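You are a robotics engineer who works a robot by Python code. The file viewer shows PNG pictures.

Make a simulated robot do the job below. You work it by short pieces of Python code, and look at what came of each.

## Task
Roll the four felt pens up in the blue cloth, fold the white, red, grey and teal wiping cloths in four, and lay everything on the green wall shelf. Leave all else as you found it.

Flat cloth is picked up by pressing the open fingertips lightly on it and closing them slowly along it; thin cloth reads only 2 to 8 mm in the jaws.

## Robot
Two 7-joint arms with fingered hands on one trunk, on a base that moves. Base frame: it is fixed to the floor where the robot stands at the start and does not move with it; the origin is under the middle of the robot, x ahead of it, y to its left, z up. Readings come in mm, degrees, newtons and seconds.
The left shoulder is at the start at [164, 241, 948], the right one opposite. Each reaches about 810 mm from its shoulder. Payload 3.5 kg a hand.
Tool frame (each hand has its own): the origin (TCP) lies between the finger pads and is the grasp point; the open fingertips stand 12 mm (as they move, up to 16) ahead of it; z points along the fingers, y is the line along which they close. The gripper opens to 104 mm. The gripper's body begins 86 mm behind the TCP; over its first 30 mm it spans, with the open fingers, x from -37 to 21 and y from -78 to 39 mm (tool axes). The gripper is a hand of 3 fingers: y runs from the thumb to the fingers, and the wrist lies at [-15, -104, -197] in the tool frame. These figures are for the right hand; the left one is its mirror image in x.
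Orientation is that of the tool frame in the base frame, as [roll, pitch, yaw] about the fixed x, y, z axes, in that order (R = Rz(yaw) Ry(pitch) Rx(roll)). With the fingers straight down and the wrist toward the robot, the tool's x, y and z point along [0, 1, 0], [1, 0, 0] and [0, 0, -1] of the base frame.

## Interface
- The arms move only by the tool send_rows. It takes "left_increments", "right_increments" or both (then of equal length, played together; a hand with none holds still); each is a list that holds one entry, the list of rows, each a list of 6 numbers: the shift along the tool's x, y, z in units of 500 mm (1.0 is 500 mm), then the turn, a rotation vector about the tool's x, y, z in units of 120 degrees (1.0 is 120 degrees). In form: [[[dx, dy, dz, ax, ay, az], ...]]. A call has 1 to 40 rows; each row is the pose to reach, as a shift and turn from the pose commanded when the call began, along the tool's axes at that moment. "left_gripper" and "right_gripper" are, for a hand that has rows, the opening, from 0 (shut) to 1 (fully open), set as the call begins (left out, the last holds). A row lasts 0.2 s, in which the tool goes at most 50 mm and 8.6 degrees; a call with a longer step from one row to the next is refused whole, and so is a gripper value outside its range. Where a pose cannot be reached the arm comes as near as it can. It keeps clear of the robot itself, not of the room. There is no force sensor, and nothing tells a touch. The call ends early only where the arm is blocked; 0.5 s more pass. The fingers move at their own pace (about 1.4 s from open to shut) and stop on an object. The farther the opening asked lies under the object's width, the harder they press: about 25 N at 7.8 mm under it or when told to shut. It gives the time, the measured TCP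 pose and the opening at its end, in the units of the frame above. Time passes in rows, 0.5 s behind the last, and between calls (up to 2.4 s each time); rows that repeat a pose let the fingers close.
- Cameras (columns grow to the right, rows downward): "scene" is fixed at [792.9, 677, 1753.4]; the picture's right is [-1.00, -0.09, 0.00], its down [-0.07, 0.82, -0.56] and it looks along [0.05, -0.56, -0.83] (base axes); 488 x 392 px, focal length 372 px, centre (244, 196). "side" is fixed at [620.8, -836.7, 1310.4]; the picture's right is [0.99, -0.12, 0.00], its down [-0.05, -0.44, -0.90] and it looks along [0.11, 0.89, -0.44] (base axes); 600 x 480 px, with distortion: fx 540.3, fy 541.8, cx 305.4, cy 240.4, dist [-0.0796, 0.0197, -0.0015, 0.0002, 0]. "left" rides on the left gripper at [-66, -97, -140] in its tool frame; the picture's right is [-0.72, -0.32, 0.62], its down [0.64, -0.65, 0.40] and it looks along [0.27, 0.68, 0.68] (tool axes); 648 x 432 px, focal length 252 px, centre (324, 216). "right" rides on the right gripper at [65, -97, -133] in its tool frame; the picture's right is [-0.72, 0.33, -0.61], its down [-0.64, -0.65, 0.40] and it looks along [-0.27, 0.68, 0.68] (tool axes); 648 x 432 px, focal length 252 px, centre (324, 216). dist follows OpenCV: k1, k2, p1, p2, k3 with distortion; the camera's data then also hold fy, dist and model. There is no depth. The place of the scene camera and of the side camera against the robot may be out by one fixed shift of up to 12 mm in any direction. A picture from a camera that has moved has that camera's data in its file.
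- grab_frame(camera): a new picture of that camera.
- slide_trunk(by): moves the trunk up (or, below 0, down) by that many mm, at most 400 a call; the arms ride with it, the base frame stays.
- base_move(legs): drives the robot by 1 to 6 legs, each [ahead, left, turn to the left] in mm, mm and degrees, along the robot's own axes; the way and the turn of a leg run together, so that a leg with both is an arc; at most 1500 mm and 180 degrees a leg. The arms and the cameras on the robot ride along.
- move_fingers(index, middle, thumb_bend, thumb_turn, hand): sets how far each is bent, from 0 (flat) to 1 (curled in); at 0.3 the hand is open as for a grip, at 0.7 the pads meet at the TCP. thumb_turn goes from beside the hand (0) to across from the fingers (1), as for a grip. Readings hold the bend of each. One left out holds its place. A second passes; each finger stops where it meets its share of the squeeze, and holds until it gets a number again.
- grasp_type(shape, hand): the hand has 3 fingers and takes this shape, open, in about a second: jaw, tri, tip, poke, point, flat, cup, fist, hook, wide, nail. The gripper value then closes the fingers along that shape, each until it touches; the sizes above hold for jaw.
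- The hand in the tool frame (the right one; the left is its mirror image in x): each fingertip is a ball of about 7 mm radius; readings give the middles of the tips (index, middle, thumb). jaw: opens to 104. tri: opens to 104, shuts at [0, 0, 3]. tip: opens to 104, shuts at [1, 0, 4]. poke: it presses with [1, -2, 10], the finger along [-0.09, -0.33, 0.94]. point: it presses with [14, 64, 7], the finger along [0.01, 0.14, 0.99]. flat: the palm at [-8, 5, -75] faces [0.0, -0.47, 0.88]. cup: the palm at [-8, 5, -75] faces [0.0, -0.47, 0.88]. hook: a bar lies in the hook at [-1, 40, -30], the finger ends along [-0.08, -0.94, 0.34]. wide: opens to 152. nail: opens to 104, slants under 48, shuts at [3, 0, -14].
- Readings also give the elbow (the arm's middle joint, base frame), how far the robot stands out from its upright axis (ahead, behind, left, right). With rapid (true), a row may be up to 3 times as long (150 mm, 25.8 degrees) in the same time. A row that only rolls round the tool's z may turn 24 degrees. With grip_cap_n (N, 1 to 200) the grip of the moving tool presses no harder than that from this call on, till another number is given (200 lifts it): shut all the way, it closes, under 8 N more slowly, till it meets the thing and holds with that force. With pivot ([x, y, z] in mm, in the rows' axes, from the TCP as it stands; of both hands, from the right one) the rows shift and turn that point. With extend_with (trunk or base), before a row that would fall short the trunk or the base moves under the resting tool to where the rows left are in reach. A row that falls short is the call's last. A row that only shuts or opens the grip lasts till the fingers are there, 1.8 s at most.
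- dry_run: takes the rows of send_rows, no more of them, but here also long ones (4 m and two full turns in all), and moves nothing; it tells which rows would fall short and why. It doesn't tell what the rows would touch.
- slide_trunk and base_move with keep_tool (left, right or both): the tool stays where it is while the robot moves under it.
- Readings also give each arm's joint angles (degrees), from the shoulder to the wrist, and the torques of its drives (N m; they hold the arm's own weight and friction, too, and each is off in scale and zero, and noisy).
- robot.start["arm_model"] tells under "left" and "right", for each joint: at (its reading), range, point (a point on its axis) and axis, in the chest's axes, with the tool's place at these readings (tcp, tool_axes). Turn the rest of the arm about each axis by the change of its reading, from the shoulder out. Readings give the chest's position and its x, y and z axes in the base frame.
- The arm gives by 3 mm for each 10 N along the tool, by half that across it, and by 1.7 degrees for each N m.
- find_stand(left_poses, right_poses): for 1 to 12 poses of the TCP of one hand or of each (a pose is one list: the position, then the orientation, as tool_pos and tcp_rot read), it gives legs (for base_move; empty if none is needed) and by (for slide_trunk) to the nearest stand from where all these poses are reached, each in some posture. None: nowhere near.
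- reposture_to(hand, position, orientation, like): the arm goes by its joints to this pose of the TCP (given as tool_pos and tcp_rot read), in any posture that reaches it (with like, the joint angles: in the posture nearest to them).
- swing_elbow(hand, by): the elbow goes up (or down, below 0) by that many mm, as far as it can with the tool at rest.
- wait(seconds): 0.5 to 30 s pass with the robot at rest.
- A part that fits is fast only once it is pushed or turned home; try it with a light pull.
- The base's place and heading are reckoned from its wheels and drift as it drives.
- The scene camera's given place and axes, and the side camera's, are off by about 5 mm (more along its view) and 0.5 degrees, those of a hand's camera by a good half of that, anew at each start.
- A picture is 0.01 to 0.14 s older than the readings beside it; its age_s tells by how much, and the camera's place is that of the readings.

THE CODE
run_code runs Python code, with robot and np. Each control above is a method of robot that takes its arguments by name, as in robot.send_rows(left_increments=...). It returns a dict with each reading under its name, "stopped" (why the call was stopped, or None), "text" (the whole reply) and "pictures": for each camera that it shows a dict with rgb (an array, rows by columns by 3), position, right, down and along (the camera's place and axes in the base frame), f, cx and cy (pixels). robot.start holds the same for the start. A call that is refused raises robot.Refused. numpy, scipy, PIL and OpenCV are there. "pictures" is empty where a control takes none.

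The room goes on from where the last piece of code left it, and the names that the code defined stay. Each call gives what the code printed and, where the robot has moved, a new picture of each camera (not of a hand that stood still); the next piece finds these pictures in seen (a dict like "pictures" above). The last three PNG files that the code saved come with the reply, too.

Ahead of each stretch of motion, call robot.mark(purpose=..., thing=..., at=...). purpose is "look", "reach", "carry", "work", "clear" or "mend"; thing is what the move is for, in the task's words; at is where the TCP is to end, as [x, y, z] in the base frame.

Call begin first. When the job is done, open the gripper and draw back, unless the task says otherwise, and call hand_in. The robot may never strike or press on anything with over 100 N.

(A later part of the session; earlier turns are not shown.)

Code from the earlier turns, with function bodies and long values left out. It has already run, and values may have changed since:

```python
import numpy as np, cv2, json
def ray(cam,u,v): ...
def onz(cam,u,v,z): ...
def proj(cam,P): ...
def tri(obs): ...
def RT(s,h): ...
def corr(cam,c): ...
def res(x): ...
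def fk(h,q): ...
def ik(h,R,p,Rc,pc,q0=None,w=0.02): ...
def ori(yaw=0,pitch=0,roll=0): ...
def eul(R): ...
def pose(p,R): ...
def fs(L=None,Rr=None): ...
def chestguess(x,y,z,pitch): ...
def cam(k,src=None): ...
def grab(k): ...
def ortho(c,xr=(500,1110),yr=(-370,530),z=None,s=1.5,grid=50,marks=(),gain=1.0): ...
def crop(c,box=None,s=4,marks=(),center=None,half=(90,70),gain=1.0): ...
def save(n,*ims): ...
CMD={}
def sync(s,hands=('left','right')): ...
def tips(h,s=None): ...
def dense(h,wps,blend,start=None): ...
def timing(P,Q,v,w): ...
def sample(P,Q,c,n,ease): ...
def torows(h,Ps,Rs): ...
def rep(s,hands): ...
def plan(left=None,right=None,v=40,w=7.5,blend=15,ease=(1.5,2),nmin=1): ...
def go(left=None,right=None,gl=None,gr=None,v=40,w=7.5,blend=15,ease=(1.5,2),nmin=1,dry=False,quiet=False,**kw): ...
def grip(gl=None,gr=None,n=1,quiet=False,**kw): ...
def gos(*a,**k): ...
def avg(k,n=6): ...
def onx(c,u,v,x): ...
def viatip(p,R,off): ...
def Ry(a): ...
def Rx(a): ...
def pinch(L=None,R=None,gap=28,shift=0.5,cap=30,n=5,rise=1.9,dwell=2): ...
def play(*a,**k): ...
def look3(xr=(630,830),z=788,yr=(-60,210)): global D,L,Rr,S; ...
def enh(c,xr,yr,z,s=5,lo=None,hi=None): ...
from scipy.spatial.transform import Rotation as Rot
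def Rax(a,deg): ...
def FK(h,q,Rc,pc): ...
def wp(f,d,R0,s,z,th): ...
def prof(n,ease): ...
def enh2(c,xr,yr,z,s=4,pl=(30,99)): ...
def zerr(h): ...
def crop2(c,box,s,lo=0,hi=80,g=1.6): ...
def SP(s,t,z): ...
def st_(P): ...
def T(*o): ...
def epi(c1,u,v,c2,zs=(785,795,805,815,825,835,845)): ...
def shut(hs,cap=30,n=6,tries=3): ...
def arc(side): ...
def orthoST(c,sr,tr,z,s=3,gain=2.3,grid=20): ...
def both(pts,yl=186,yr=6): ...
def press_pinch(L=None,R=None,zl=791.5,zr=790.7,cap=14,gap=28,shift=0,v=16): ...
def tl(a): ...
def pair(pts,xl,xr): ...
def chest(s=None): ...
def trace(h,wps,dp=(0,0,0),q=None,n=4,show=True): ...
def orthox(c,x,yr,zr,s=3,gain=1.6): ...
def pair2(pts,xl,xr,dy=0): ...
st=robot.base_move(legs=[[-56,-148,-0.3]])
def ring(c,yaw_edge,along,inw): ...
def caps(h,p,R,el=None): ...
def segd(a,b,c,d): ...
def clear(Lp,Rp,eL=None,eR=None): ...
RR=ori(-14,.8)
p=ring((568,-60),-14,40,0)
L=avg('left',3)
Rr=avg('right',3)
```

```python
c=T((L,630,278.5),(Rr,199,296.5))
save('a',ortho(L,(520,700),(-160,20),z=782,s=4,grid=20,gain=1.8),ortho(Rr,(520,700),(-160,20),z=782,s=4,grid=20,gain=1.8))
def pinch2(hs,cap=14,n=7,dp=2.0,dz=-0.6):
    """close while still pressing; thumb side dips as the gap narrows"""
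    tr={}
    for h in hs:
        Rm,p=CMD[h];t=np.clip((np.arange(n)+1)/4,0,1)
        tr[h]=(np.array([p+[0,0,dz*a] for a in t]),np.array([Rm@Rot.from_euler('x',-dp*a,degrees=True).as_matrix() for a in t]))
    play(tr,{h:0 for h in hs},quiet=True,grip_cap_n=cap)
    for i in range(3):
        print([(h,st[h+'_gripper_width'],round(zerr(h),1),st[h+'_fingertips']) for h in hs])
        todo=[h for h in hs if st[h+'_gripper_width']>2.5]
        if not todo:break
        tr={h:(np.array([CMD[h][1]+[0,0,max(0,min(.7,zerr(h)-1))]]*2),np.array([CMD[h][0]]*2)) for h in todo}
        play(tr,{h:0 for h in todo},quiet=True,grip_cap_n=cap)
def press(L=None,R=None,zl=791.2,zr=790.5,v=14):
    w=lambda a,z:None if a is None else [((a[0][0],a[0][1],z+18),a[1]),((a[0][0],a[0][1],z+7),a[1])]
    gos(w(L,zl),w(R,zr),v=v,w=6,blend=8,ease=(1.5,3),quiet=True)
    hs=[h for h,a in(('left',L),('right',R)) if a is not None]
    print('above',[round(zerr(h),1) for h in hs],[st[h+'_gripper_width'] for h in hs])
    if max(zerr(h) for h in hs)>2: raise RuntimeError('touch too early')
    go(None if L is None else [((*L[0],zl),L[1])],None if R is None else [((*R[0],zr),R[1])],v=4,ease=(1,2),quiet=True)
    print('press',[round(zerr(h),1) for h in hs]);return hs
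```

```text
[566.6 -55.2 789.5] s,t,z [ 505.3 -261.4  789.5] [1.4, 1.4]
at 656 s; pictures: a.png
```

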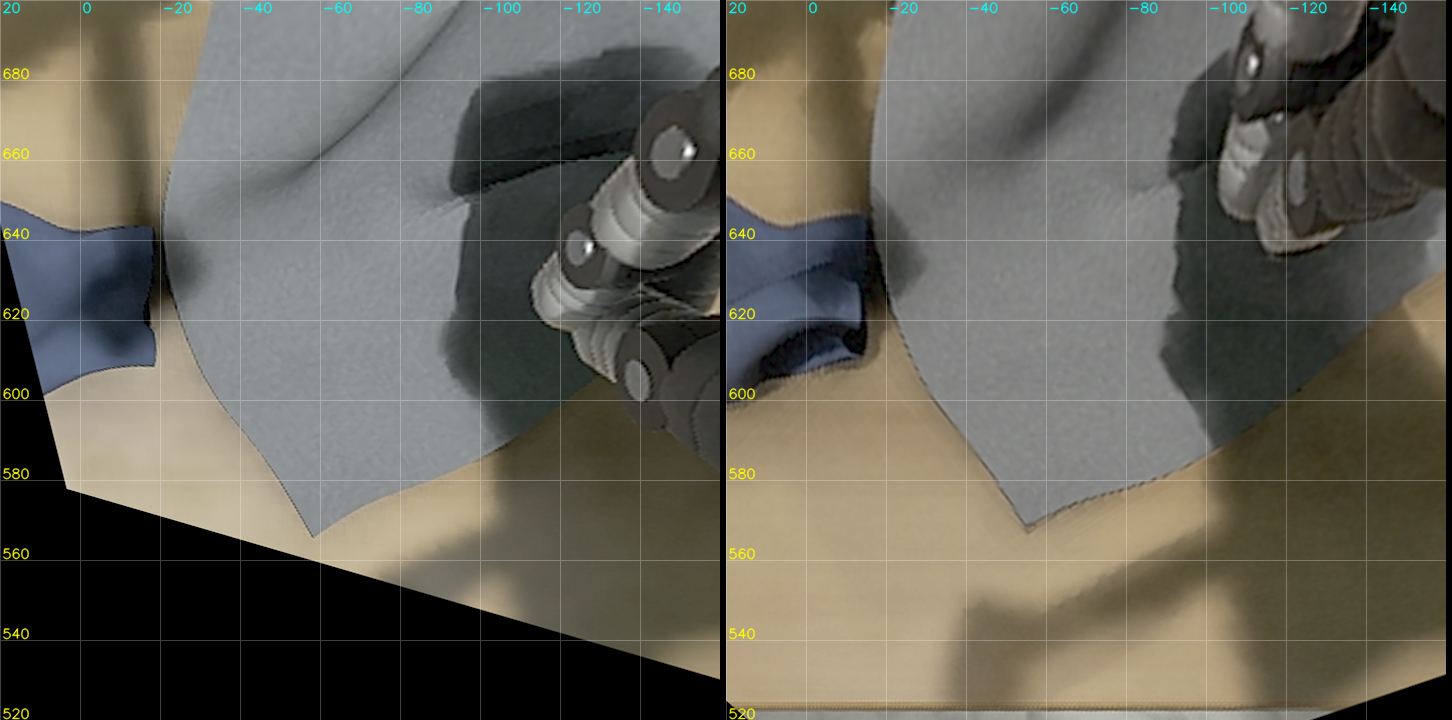

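```python
robot.mark(purpose='mend',thing='grey wiping cloth (right corner)',at=[606,-67,791])
RR=ori(-14,.8);p=ring((566,-57),-14,41,0)
gos(None,[((p[0],p[1]-6,818),RR)],gr=38,v=10,nmin=5,quiet=True)
hs=press(None,(tuple(p),RR),zr=790.3);pinch2(hs)
L=avg('left',3); Rr=avg('right',3)
save('a',crop(L,center=(*p,790),half=(110,90),s=3.6,gain=1.8),crop(Rr,(220,190,400,350),s=4,gain=1.8))
```

```text
above [np.float64(0.5)] [35.3]
press [np.float64(2.4)]
[('right', 0.0, np.float64(3.4), [[6.1, -0.2, 2.4], [-10.9, 1.1, 4.4], [-0.9, -11.6, 2.7]])]
at 662 s; pictures: scene, right, side, a.png
```

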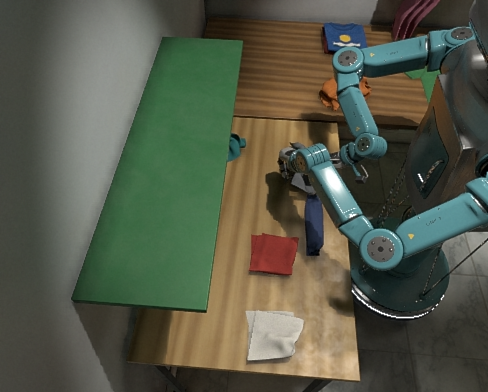

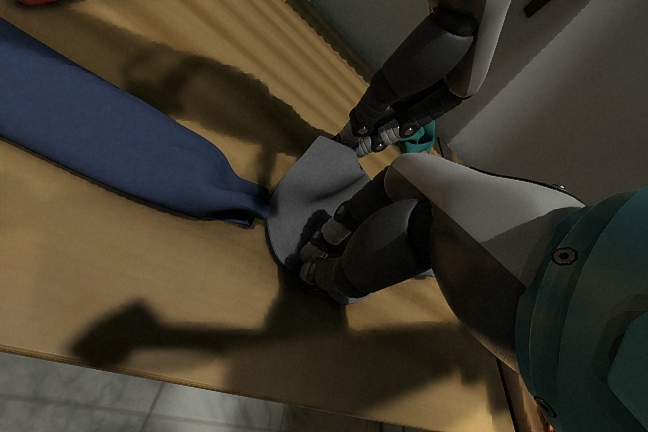

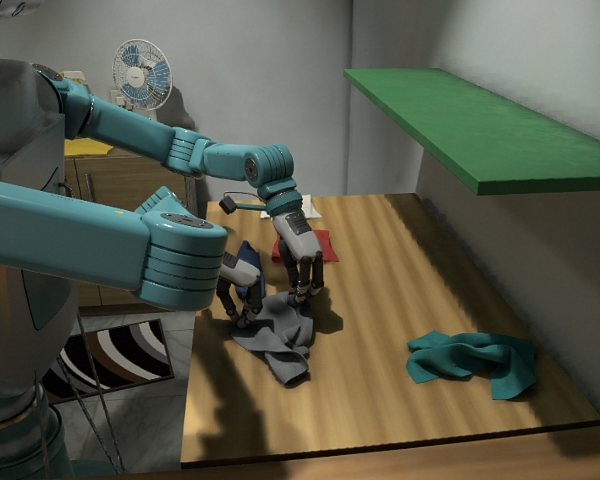

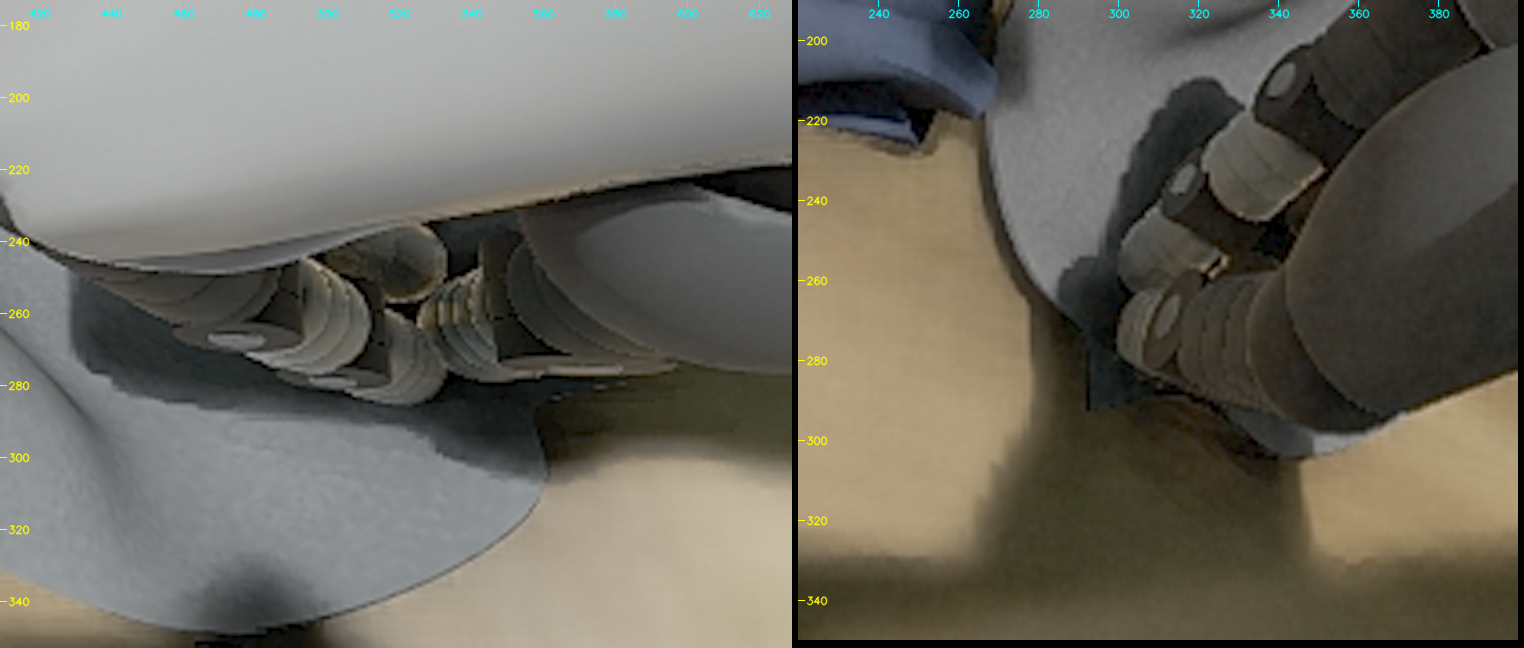

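```python
def pathclear(lw,rw,**k):
    tr=plan(lw,rw,**k);n=len(next(iter(tr.values()))[0])
    g=lambda h,i:(tr[h][0][i],tr[h][1][i]) if h in tr else CMD[h][::-1]
    return min(clear(g('left',i),g('right',i))+(i,) for i in range(n))
robot.mark(purpose='work',thing='grey wiping cloth (spread)',at=[680,-205,1015])
lw=[((708,-52,850),ori(-56,1)),((700,-25,900),ori(-35,1)),((684,-15,1020),ori(-6,1))]
rw=[((609,-78,815),ori(-10,1)),((640,-150,890),ori(15,1)),((680,-205,1020),ori(30,1))]
print(pathclear(lw,rw,v=18))
gos(lw,rw,v=18)
S=avg('scene',4); D=avg('side',4); L=avg('left',3); Rr=avg('right',3)
print(st['left_fingertips'],st['right_fingertips'])
save('a',orthox(L,682,(-270,50),(760,1050),s=2.4),orthox(Rr,682,(-270,50),(760,1050),s=2.4))
save('b',crop(D,center=(680,-110,920),half=(100,130),s=3.4,gain=1.4))
```

```text
(26, 'cam', 'flange', 0)
left p [ 683.6  -16.  1019.9] err [-0.4 -1.  -0.1] rot err 0.2 w 0.0 q [91, 23, -62, 114, 51, -106, 68] tipz [1014.4 1014.8 1016.1]
right p [ 680.  -205.8 1019.9] err [ 0.  -0.8 -0.1] rot err 0.2 w 0.0 q [117, 49, -93, 118, 78, -64, 44] tipz [1015.5 1018.4 1017.1]
[[-6.6, 5.4, 5.6], [10.9, 4.1, 5.2], [0.0, -7.2, 3.7]] [[5.3, 3.8, 4.5], [-11.9, 1.1, 1.5], [-2.2, -1.9, 2.8]]
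at 666 s; pictures: scene, right, left, side, a.png, b.png
```

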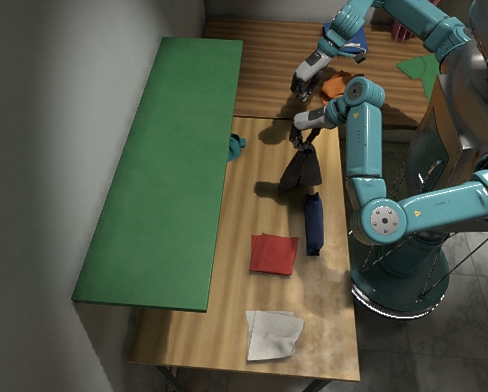

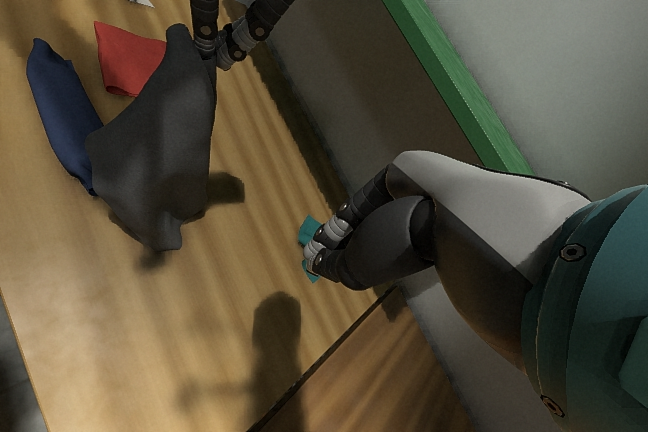

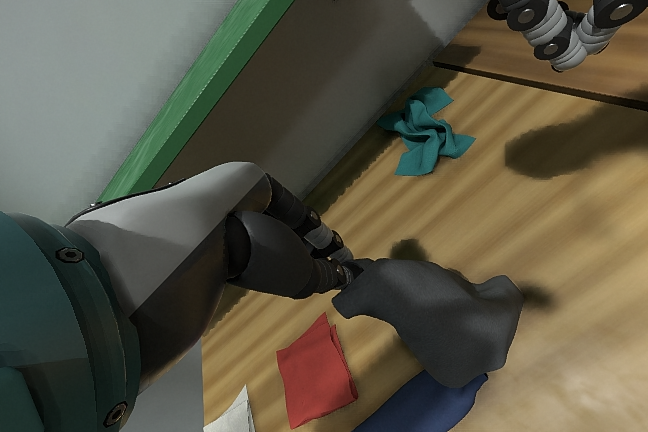

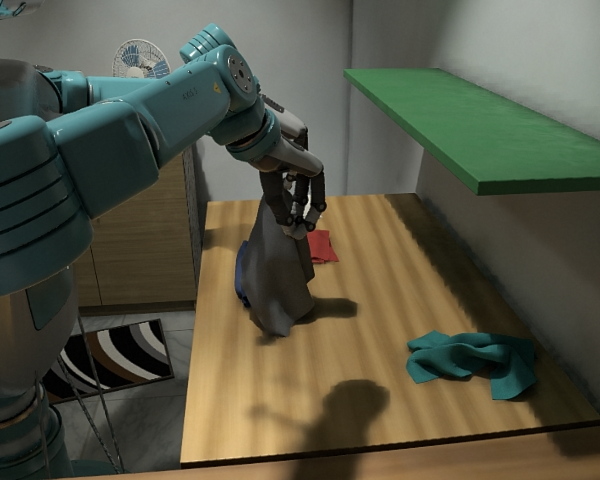

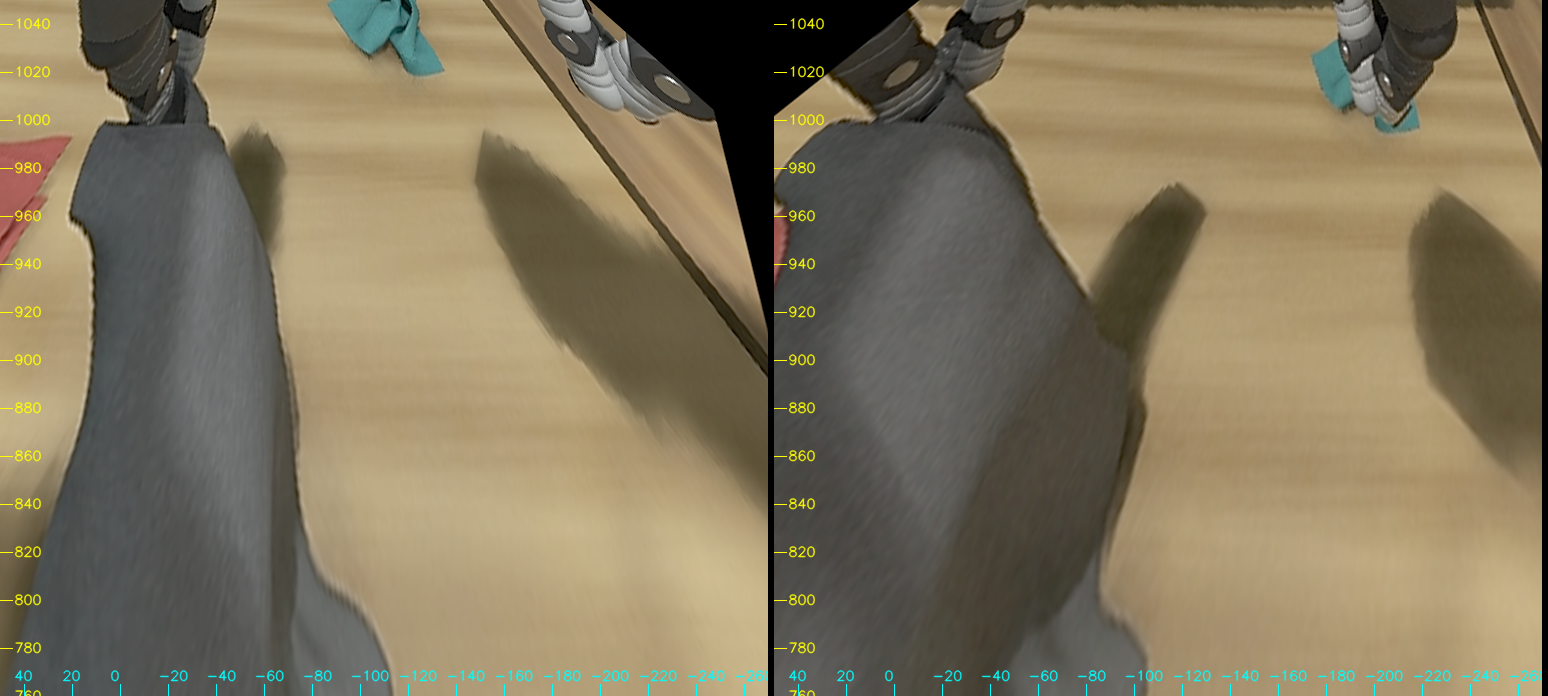

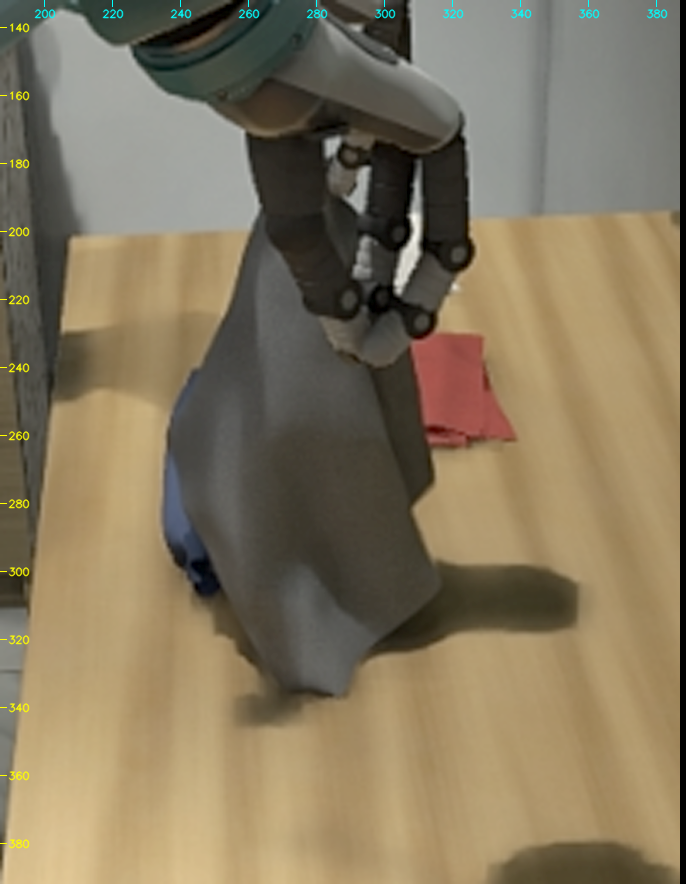

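```python
S=avg('scene',10); D=avg('side',10); L=avg('left',8); Rr=avg('right',8)
save('a',crop2(L,(310,230,560,410),3.6,0,130,1.4),crop2(Rr,(70,10,260,270),3.2,0,110,1.4))
save('b',crop2(S,(265,130,335,210),9,0,130,1.4),crop2(D,(225,180,330,350),5,0,160,1.3))
```

```text
at 669 s; pictures: a.png, b.png
```

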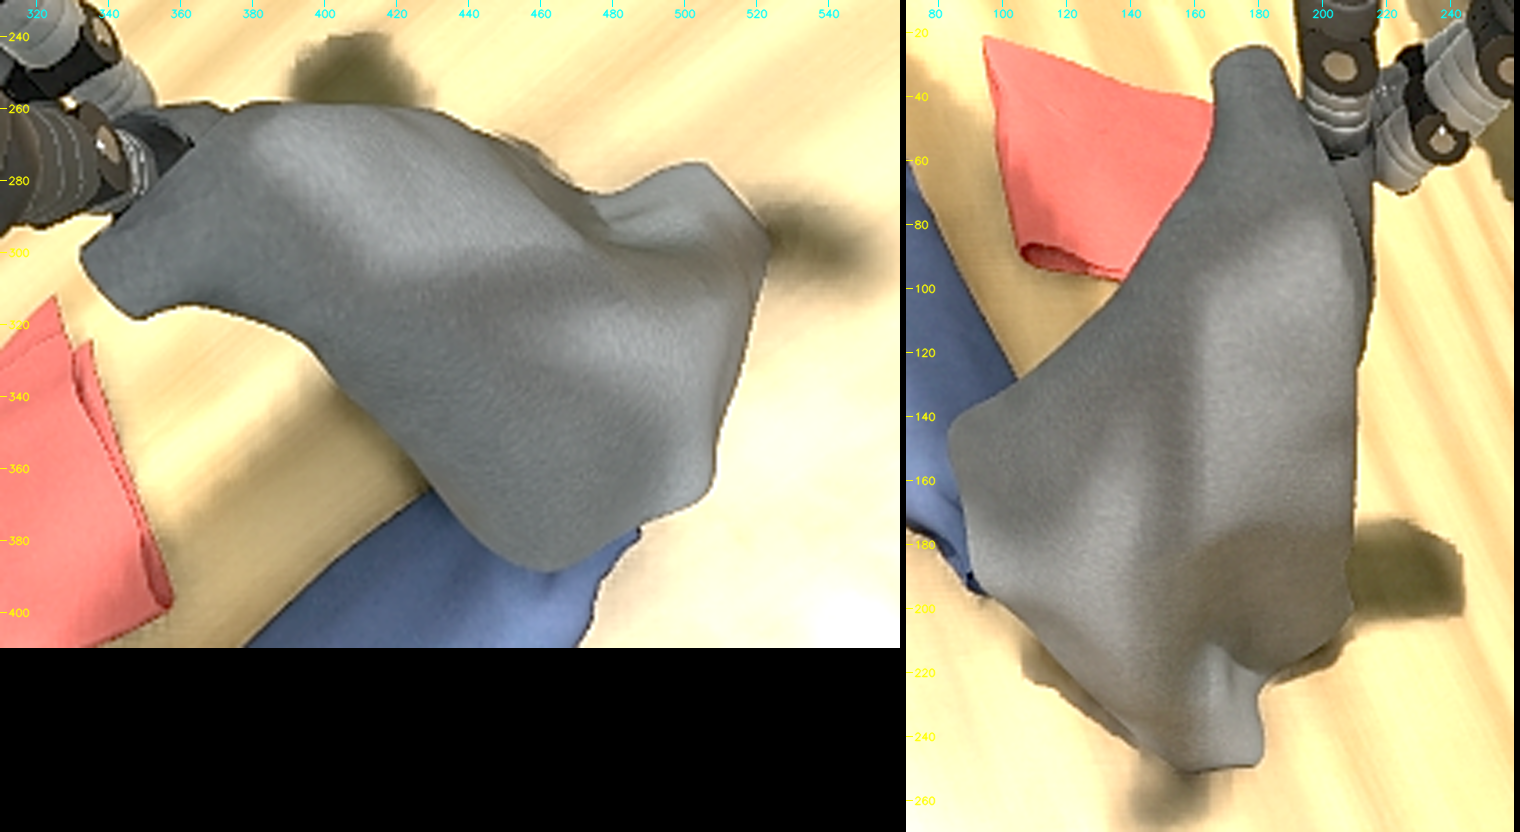

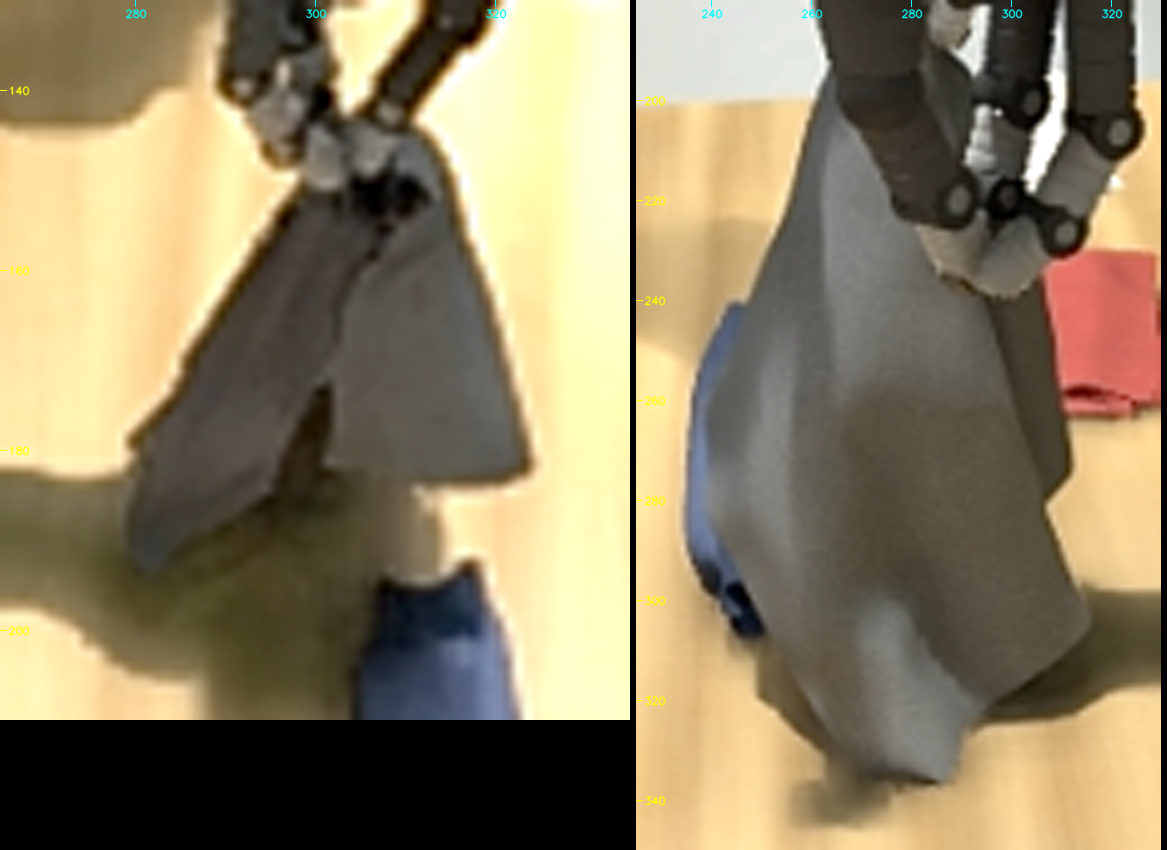

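```python
print(T((Rr,180,249),(L,507,275),(D,288,336)))
print(T((Rr,84,143),(L,460,388),(S,324,182)))
robot.mark(purpose='work',thing='grey wiping cloth (spread)',at=[740,-20,1130])
lw=[((712,-18,1085),ori(-8,10)),((740,-20,1135),ori(-10,18))]
trace('left',[CMD['left'][::-1]]+lw)
gos(lw,None,v=22)
S=avg('scene',6); D=avg('side',6); L=avg('left',4); Rr=avg('right',4)
save('a',crop(L,(280,180,560,432),3.2,gain=1.8),crop(Rr,(90,0,330,270),3.1,gain=1.8))
save('b',crop(S,center=(740,-20,980),half=(40,55),s=7.5,gain=1.8),crop(D,center=(740,-20,970),half=(70,125),s=3.4,gain=1.6))
```

```text
[ 677.5 -111.3  784. ] s,t,z [ 587.4 -354.6  784. ] [1.8, 1.0, 1.1]
[ 677.5 -111.3  784. ]
[606.9  -3.7 875.7] s,t,z [ 561.8 -228.6  875.7] [1.0, 2.8, 3.6]
[606.9  -3.7 875.7]
left [ 712.  -18. 1085.] q [122.  29. -89. 110.  66. -82.  77.] err 0.0 margin 33 elbow [ 517.  287. 1232.] wrist [ 578.   16. 1261.]
left [ 740.  -20. 1135.] q [122.  29. -84. 107.  61. -80.  71.] err 0.0 margin 35 elbow [ 516.  288. 1234.] wrist [ 585.   23. 1290.]
left p [ 739.1  -20.7 1135. ] err [-0.9 -0.7 -0. ] rot err 0.2 w 0.0 q [103, 23, -61, 107, 48, -96, 60] tipz [1131.4 1131.3 1129.3]
at 671 s; pictures: scene, left, side, a.png, b.png
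```

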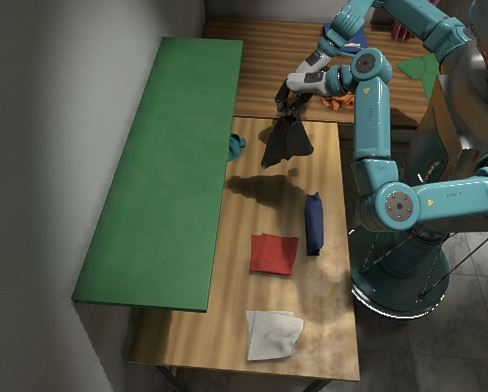

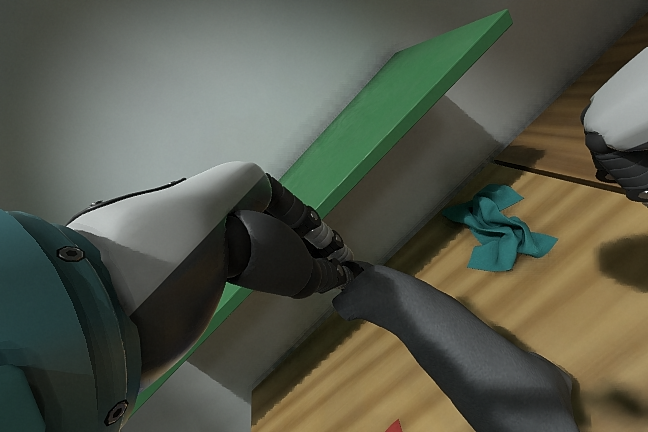

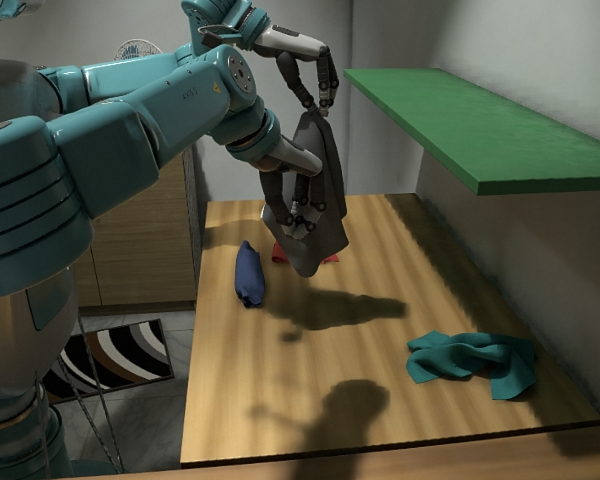

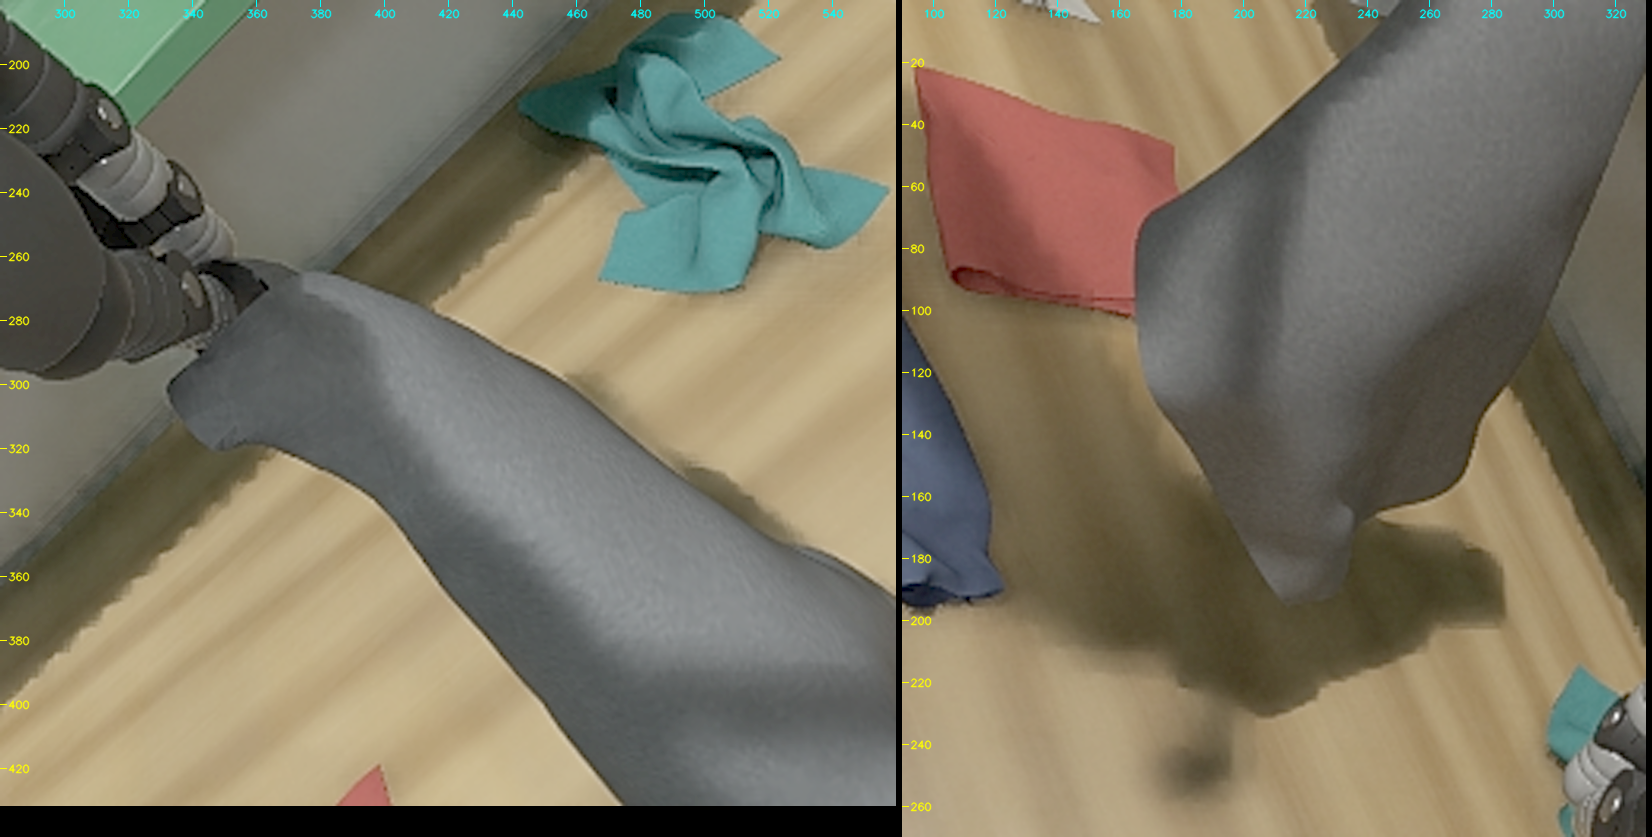

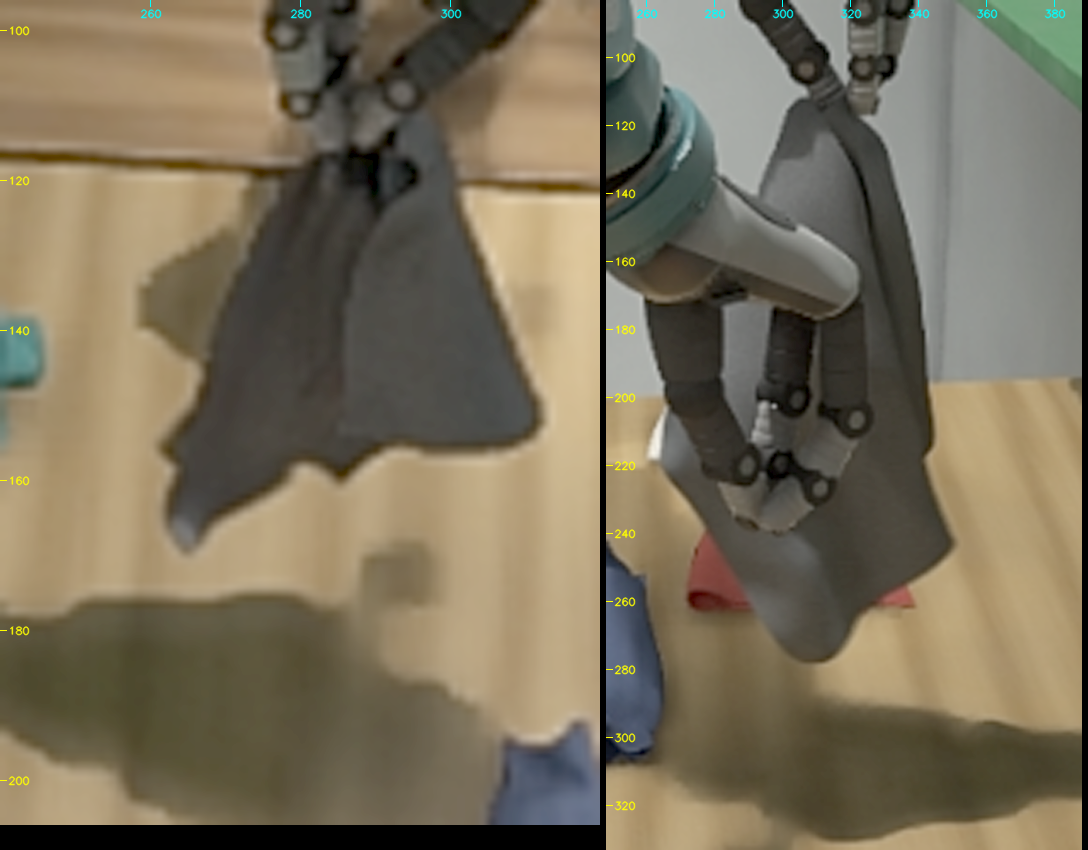

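```python
print(T((D,309,277),(Rr,220,194),(S,285.5,160)))
print(T((D,350.5,243),(S,262,155.5)))
print(T((D,344.5,215),(S,265,169.5)))
print(T((D,264,218),(S,312,153),(Rr,166,75)))
for z in (880,900,920,940,960): print(z,onz(S,285,154,z),onz(S,265,169.5,z))
S=avg('scene',16)
save('a',crop2(S,(250,100,325,180),11,0,110,1.2),crop(Rr,s=1.3,gain=1.8))
```

```text
[716.6 -79.8 873.5] s,t,z [ 635.4 -339.9  873.5] [1.4, 2.5, 1.6]
[716.6 -79.8 873.5]
[790.5 -52.9 919.2] s,t,z [ 714.  -342.4  919.2] [1.2, 1.2]
[790.5 -52.9 919.2]
[785.7  14.3 940.2] s,t,z [ 734.4 -278.2  940.2] [5.2, 5.2]
[785.7  14.3 940.2]
[652.7 -23.7 972.3] s,t,z [ 596.9 -264.1  972.3] [13.1, 3.3, 12.4]
[652.7 -23.7 972.3]
880 [720.7 -98.9 880. ] [779.8 -32.5 880. ]
900 [722.3 -81.4 900. ] [780.1 -16.5 900. ]
920 [723.9 -63.9 920. ] [780.3  -0.6 920. ]
940 [725.5 -46.5 940. ] [780.6  15.4 940. ]
960 [727.1 -29.  960. ] [780.8  31.4 960. ]
at 673 s; pictures: a.png
```

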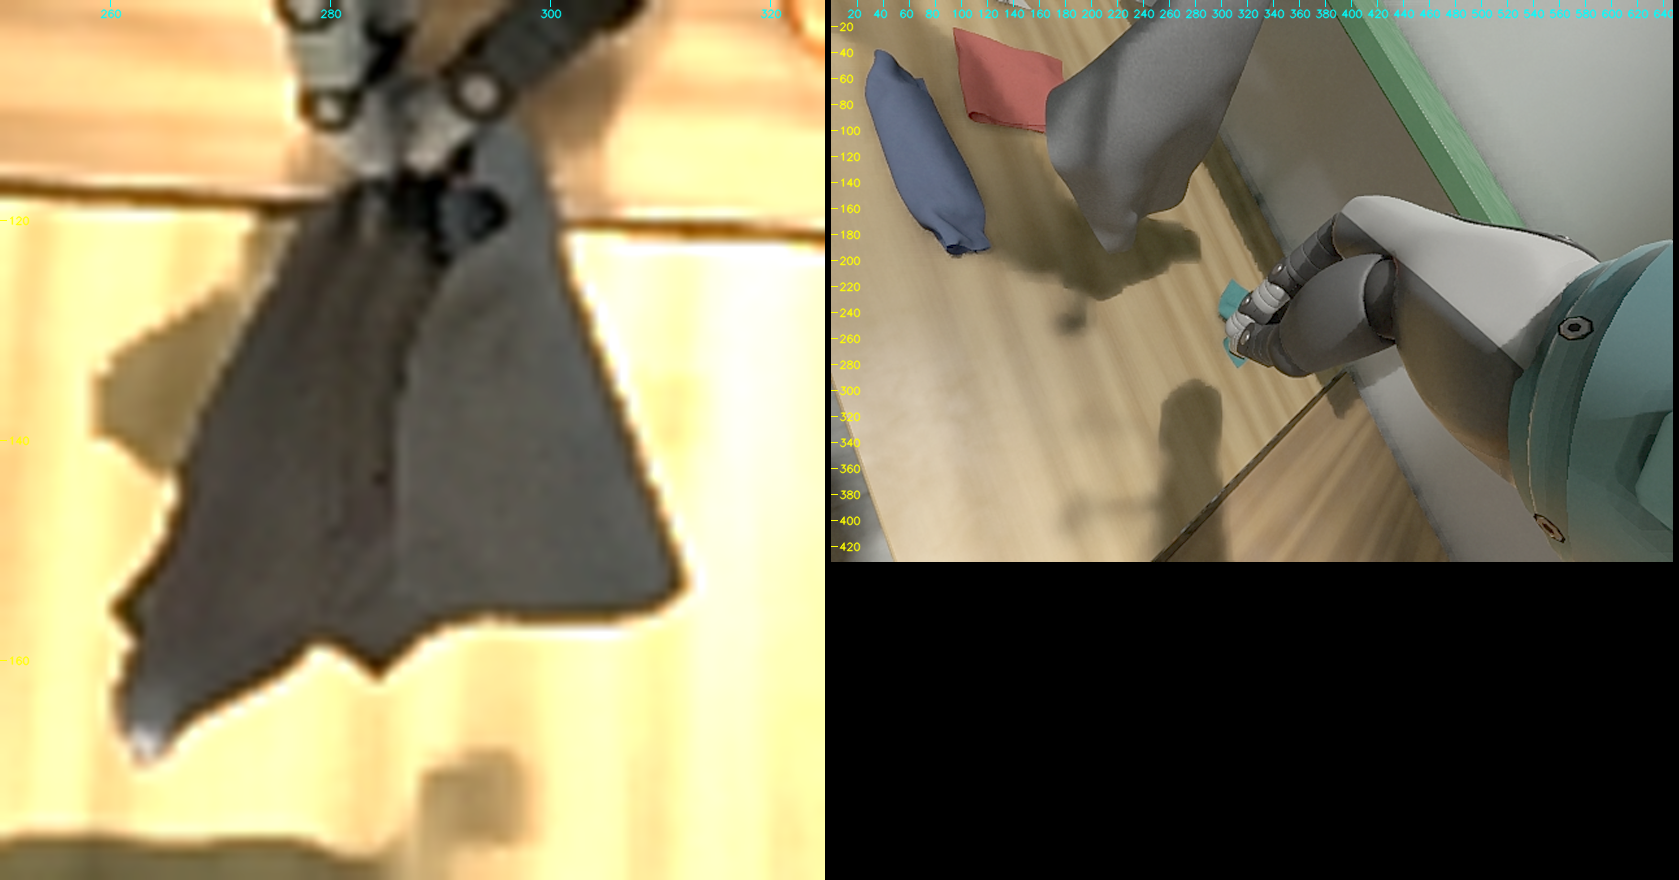

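```python
robot.mark(purpose='work',thing='grey wiping cloth (spread)',at=[640,-105,895])
lw=[((775,-60,1100),ori(-55,8)),((785,-95,1058),ori(-90,0)),((720,-100,975),ori(-90,0)),((640,-105,895),ori(-90,0))]
rw=[((700,-275,1000),ori(50,1)),((740,-290,960),ori(70,1)),((750,-270,930),ori(75,1))]
print(pathclear(lw,rw,v=20))
trace('left',[CMD['left'][::-1]]+lw);trace('right',[CMD['right'][::-1]]+rw)
gos(lw,rw,gr=36,v=20,w=6,blend=20)
S=avg('scene',6); D=avg('side',6); L=avg('left',4); Rr=avg('right',4)
save('a',crop(L,s=1.3,gain=1.8),crop(Rr,s=1.3,gain=1.8))
save('b',crop(S,center=(720,-105,820),half=(55,45),s=7.5,gain=1.8),crop(D,center=(720,-105,830),half=(95,70),s=4.4,gain=1.6))
```

```text
(59, 'back', 'back', 14)
left [ 775.  -60. 1100.] q [107.  21. -69.  76.  89. -69.   1.] err 0.0 margin 44 elbow [ 546.  252. 1170.] wrist [ 712.   56. 1281.]
left [ 785.  -95. 1058.] q [109.  -5. -66.  25. 104. -87. -57.] err 0.1 margin 18 elbow [ 551.  116. 1184.] wrist [ 800.    9. 1255.]
left [ 720. -100.  975.] q [ 96.  13. -72.  71. 100. -73. -35.] err 0.0 margin 36 elbow [ 556.  211. 1112.] wrist [ 735.    4. 1172.]
left [ 640. -105.  895.] q [ 84.  21. -76.  95.  88. -64. -21.] err 0.0 margin 44 elbow [ 538.  251. 1055.] wrist [ 655.   -1. 1092.]
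right [ 700. -275. 1000.] q [ 94.  57. -69. 106.  91. -68.  -1.] err 0.0 margin 38 elbow [ 445. -550. 1119.] wrist [ 642. -367. 1195.]
right [ 740. -290.  960.] q [ 88.  48. -65.  84. 102. -73. -38.] err 0.0 margin 42 elbow [ 474. -520. 1093.] wrist [ 717. -397. 1155.]
right [ 750. -270.  930.] q [ 85.  43. -65.  79. 102. -73. -44.] err 0.0 margin 42 elbow [ 489. -500. 1077.] wrist [ 737. -378. 1125.]
left p [ 639.4 -105.3  894.2] err [-0.6 -0.3 -0.8] rot err 0.1 w 0.0 q [75, 18, -64, 95, 80, -74, -22] tipz [888.6 889.  890.5]
right p [ 750.2 -270.8  930. ] err [ 0.2 -0.8  0. ] rot err 0.1 w 35.0 q [98, 45, -86, 79, 115, -64, -48] tipz [926.8 926.5 927.2]
at 678 s; pictures: scene, right, left, side, a.png, b.png
```

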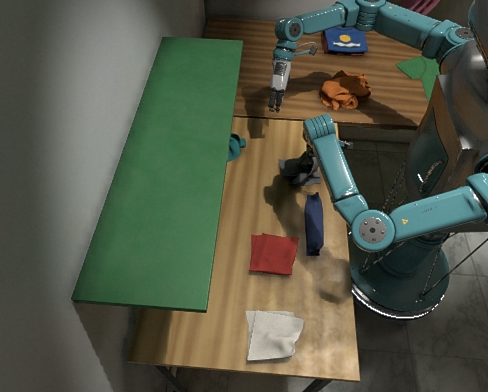

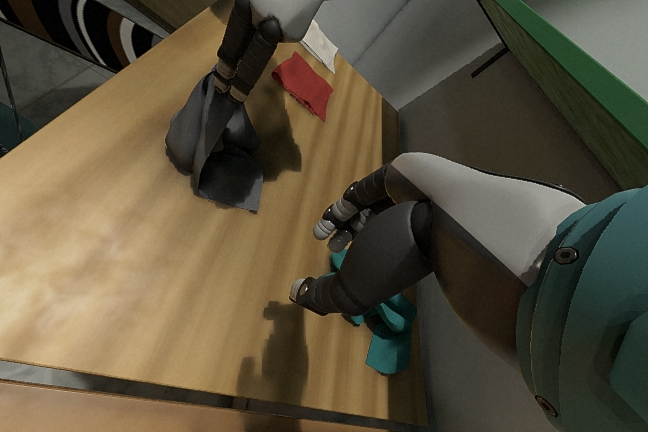

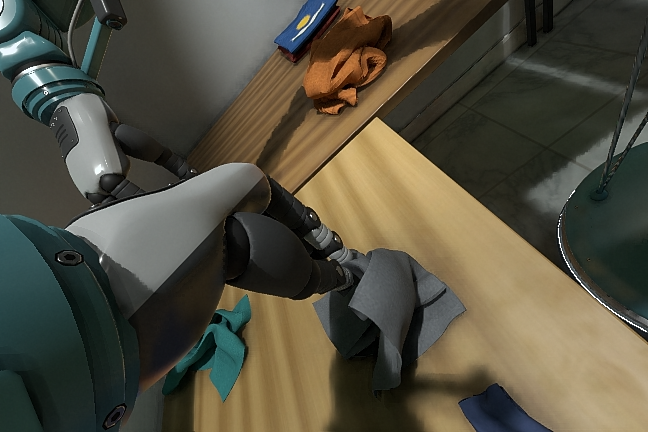

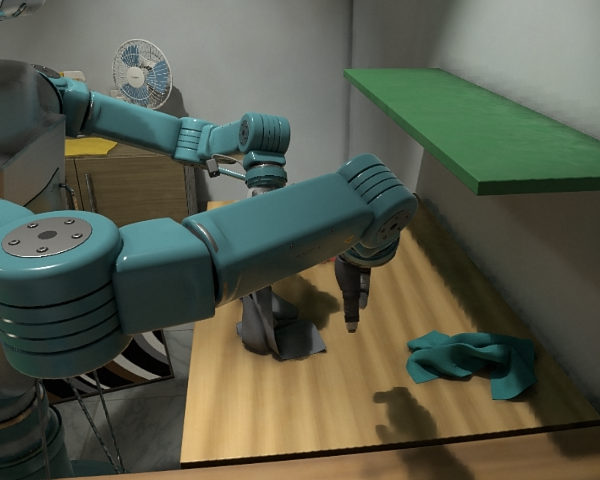

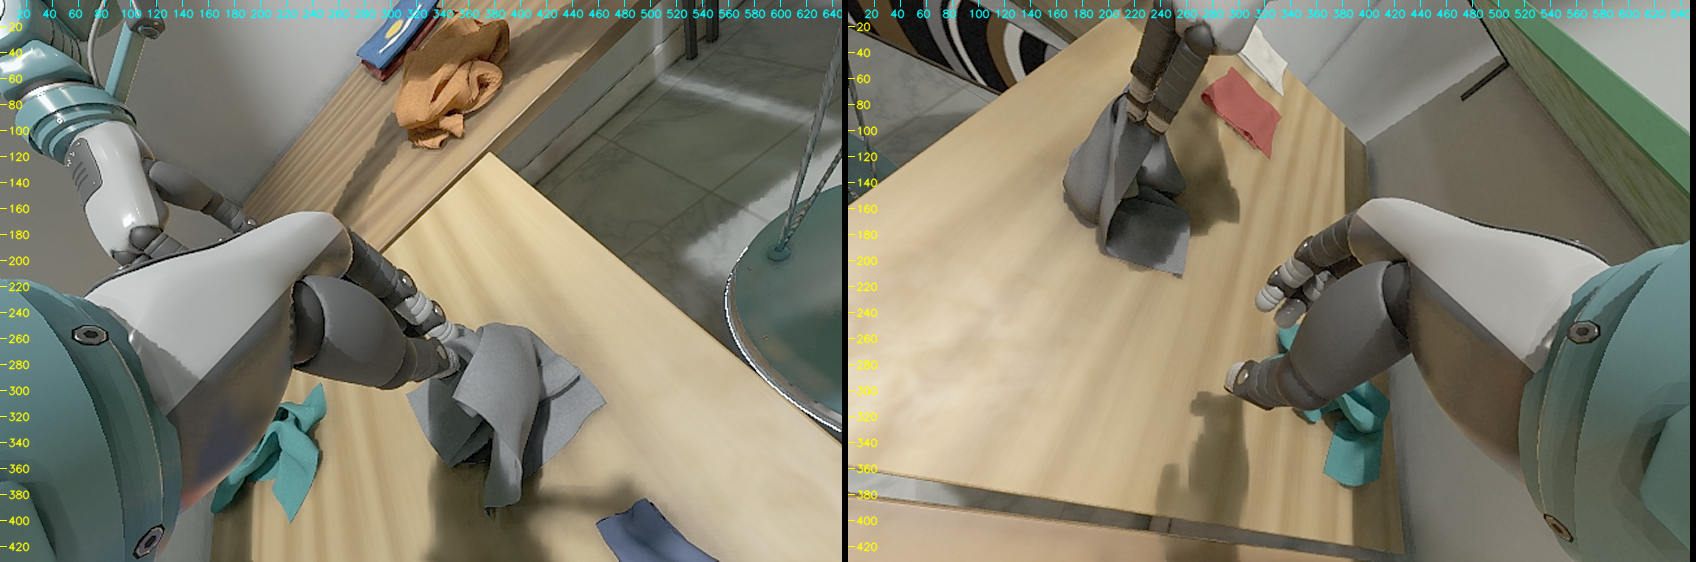

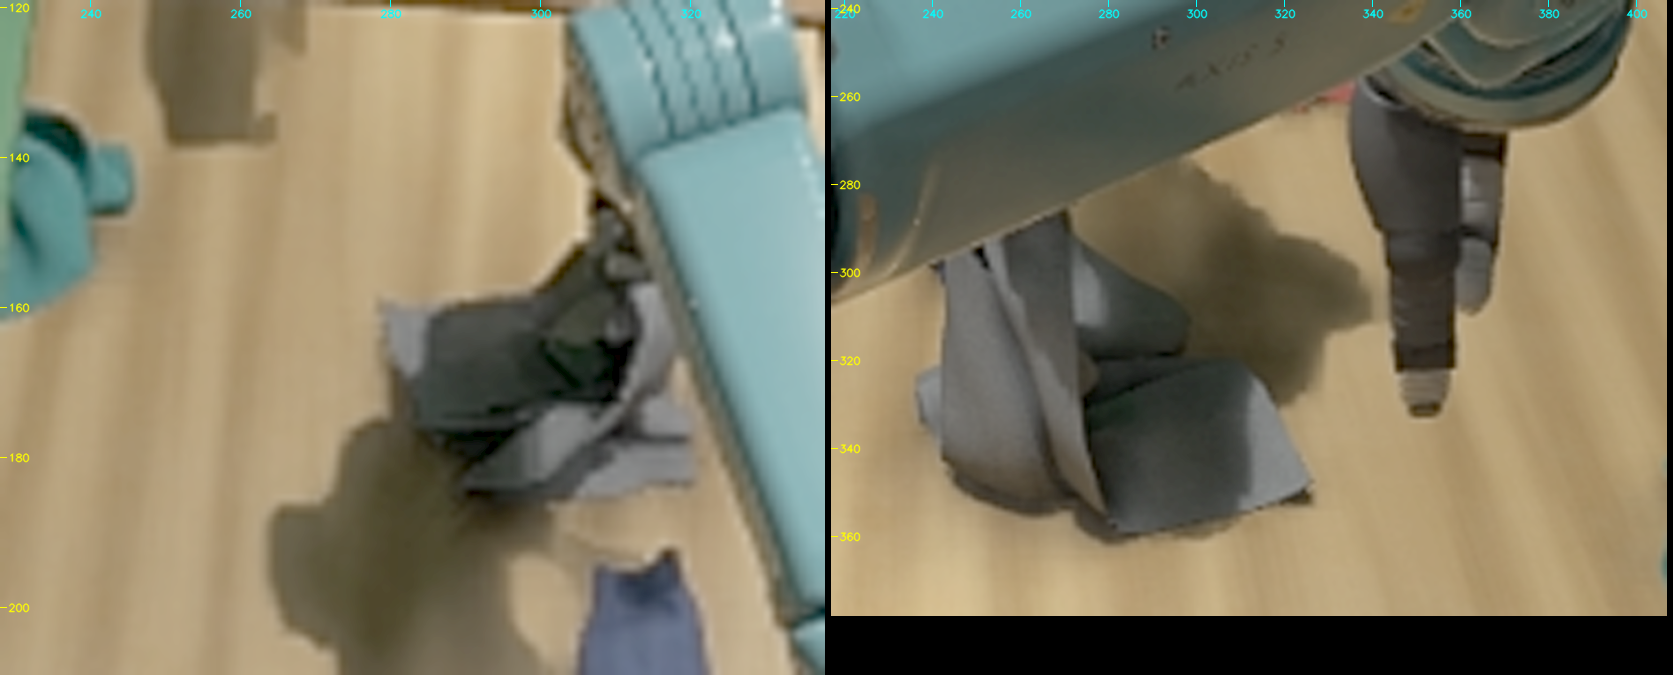

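```python
print(T((Rr,257,211),(D,326,348.5),(S,278.8,159.5)))
print(T((Rr,262,164),(D,310,321)))
print(T((Rr,199,195),(D,281,358.5)))
save('a',ortho(Rr,(580,780),(-210,-10),z=782,s=4,grid=20,gain=2.2),ortho(D,(580,780),(-210,-10),z=782,s=4,grid=20,gain=2.2))
save('b',crop2(Rr,(155,60,285,225),5,0,130,1.4),crop2(L,(300,240,480,410),4.8,0,150,1.4))
```

```text
[ 734.3 -155.1  785.9] s,t,z [ 623.9 -416.4  785.9] [0.6, 0.9, 0.6]
[ 734.3 -155.1  785.9]
[718.6 -72.8 783.7] s,t,z [ 639.9 -334.2  783.7] [1.4, 1.4]
[718.6 -72.8 783.7]
[ 662.8 -176.2  790. ] s,t,z [ 549.7 -409.4  790. ] [0.8, 0.8]
[ 662.8 -176.2  790. ]
at 678 s; pictures: a.png, b.png
```

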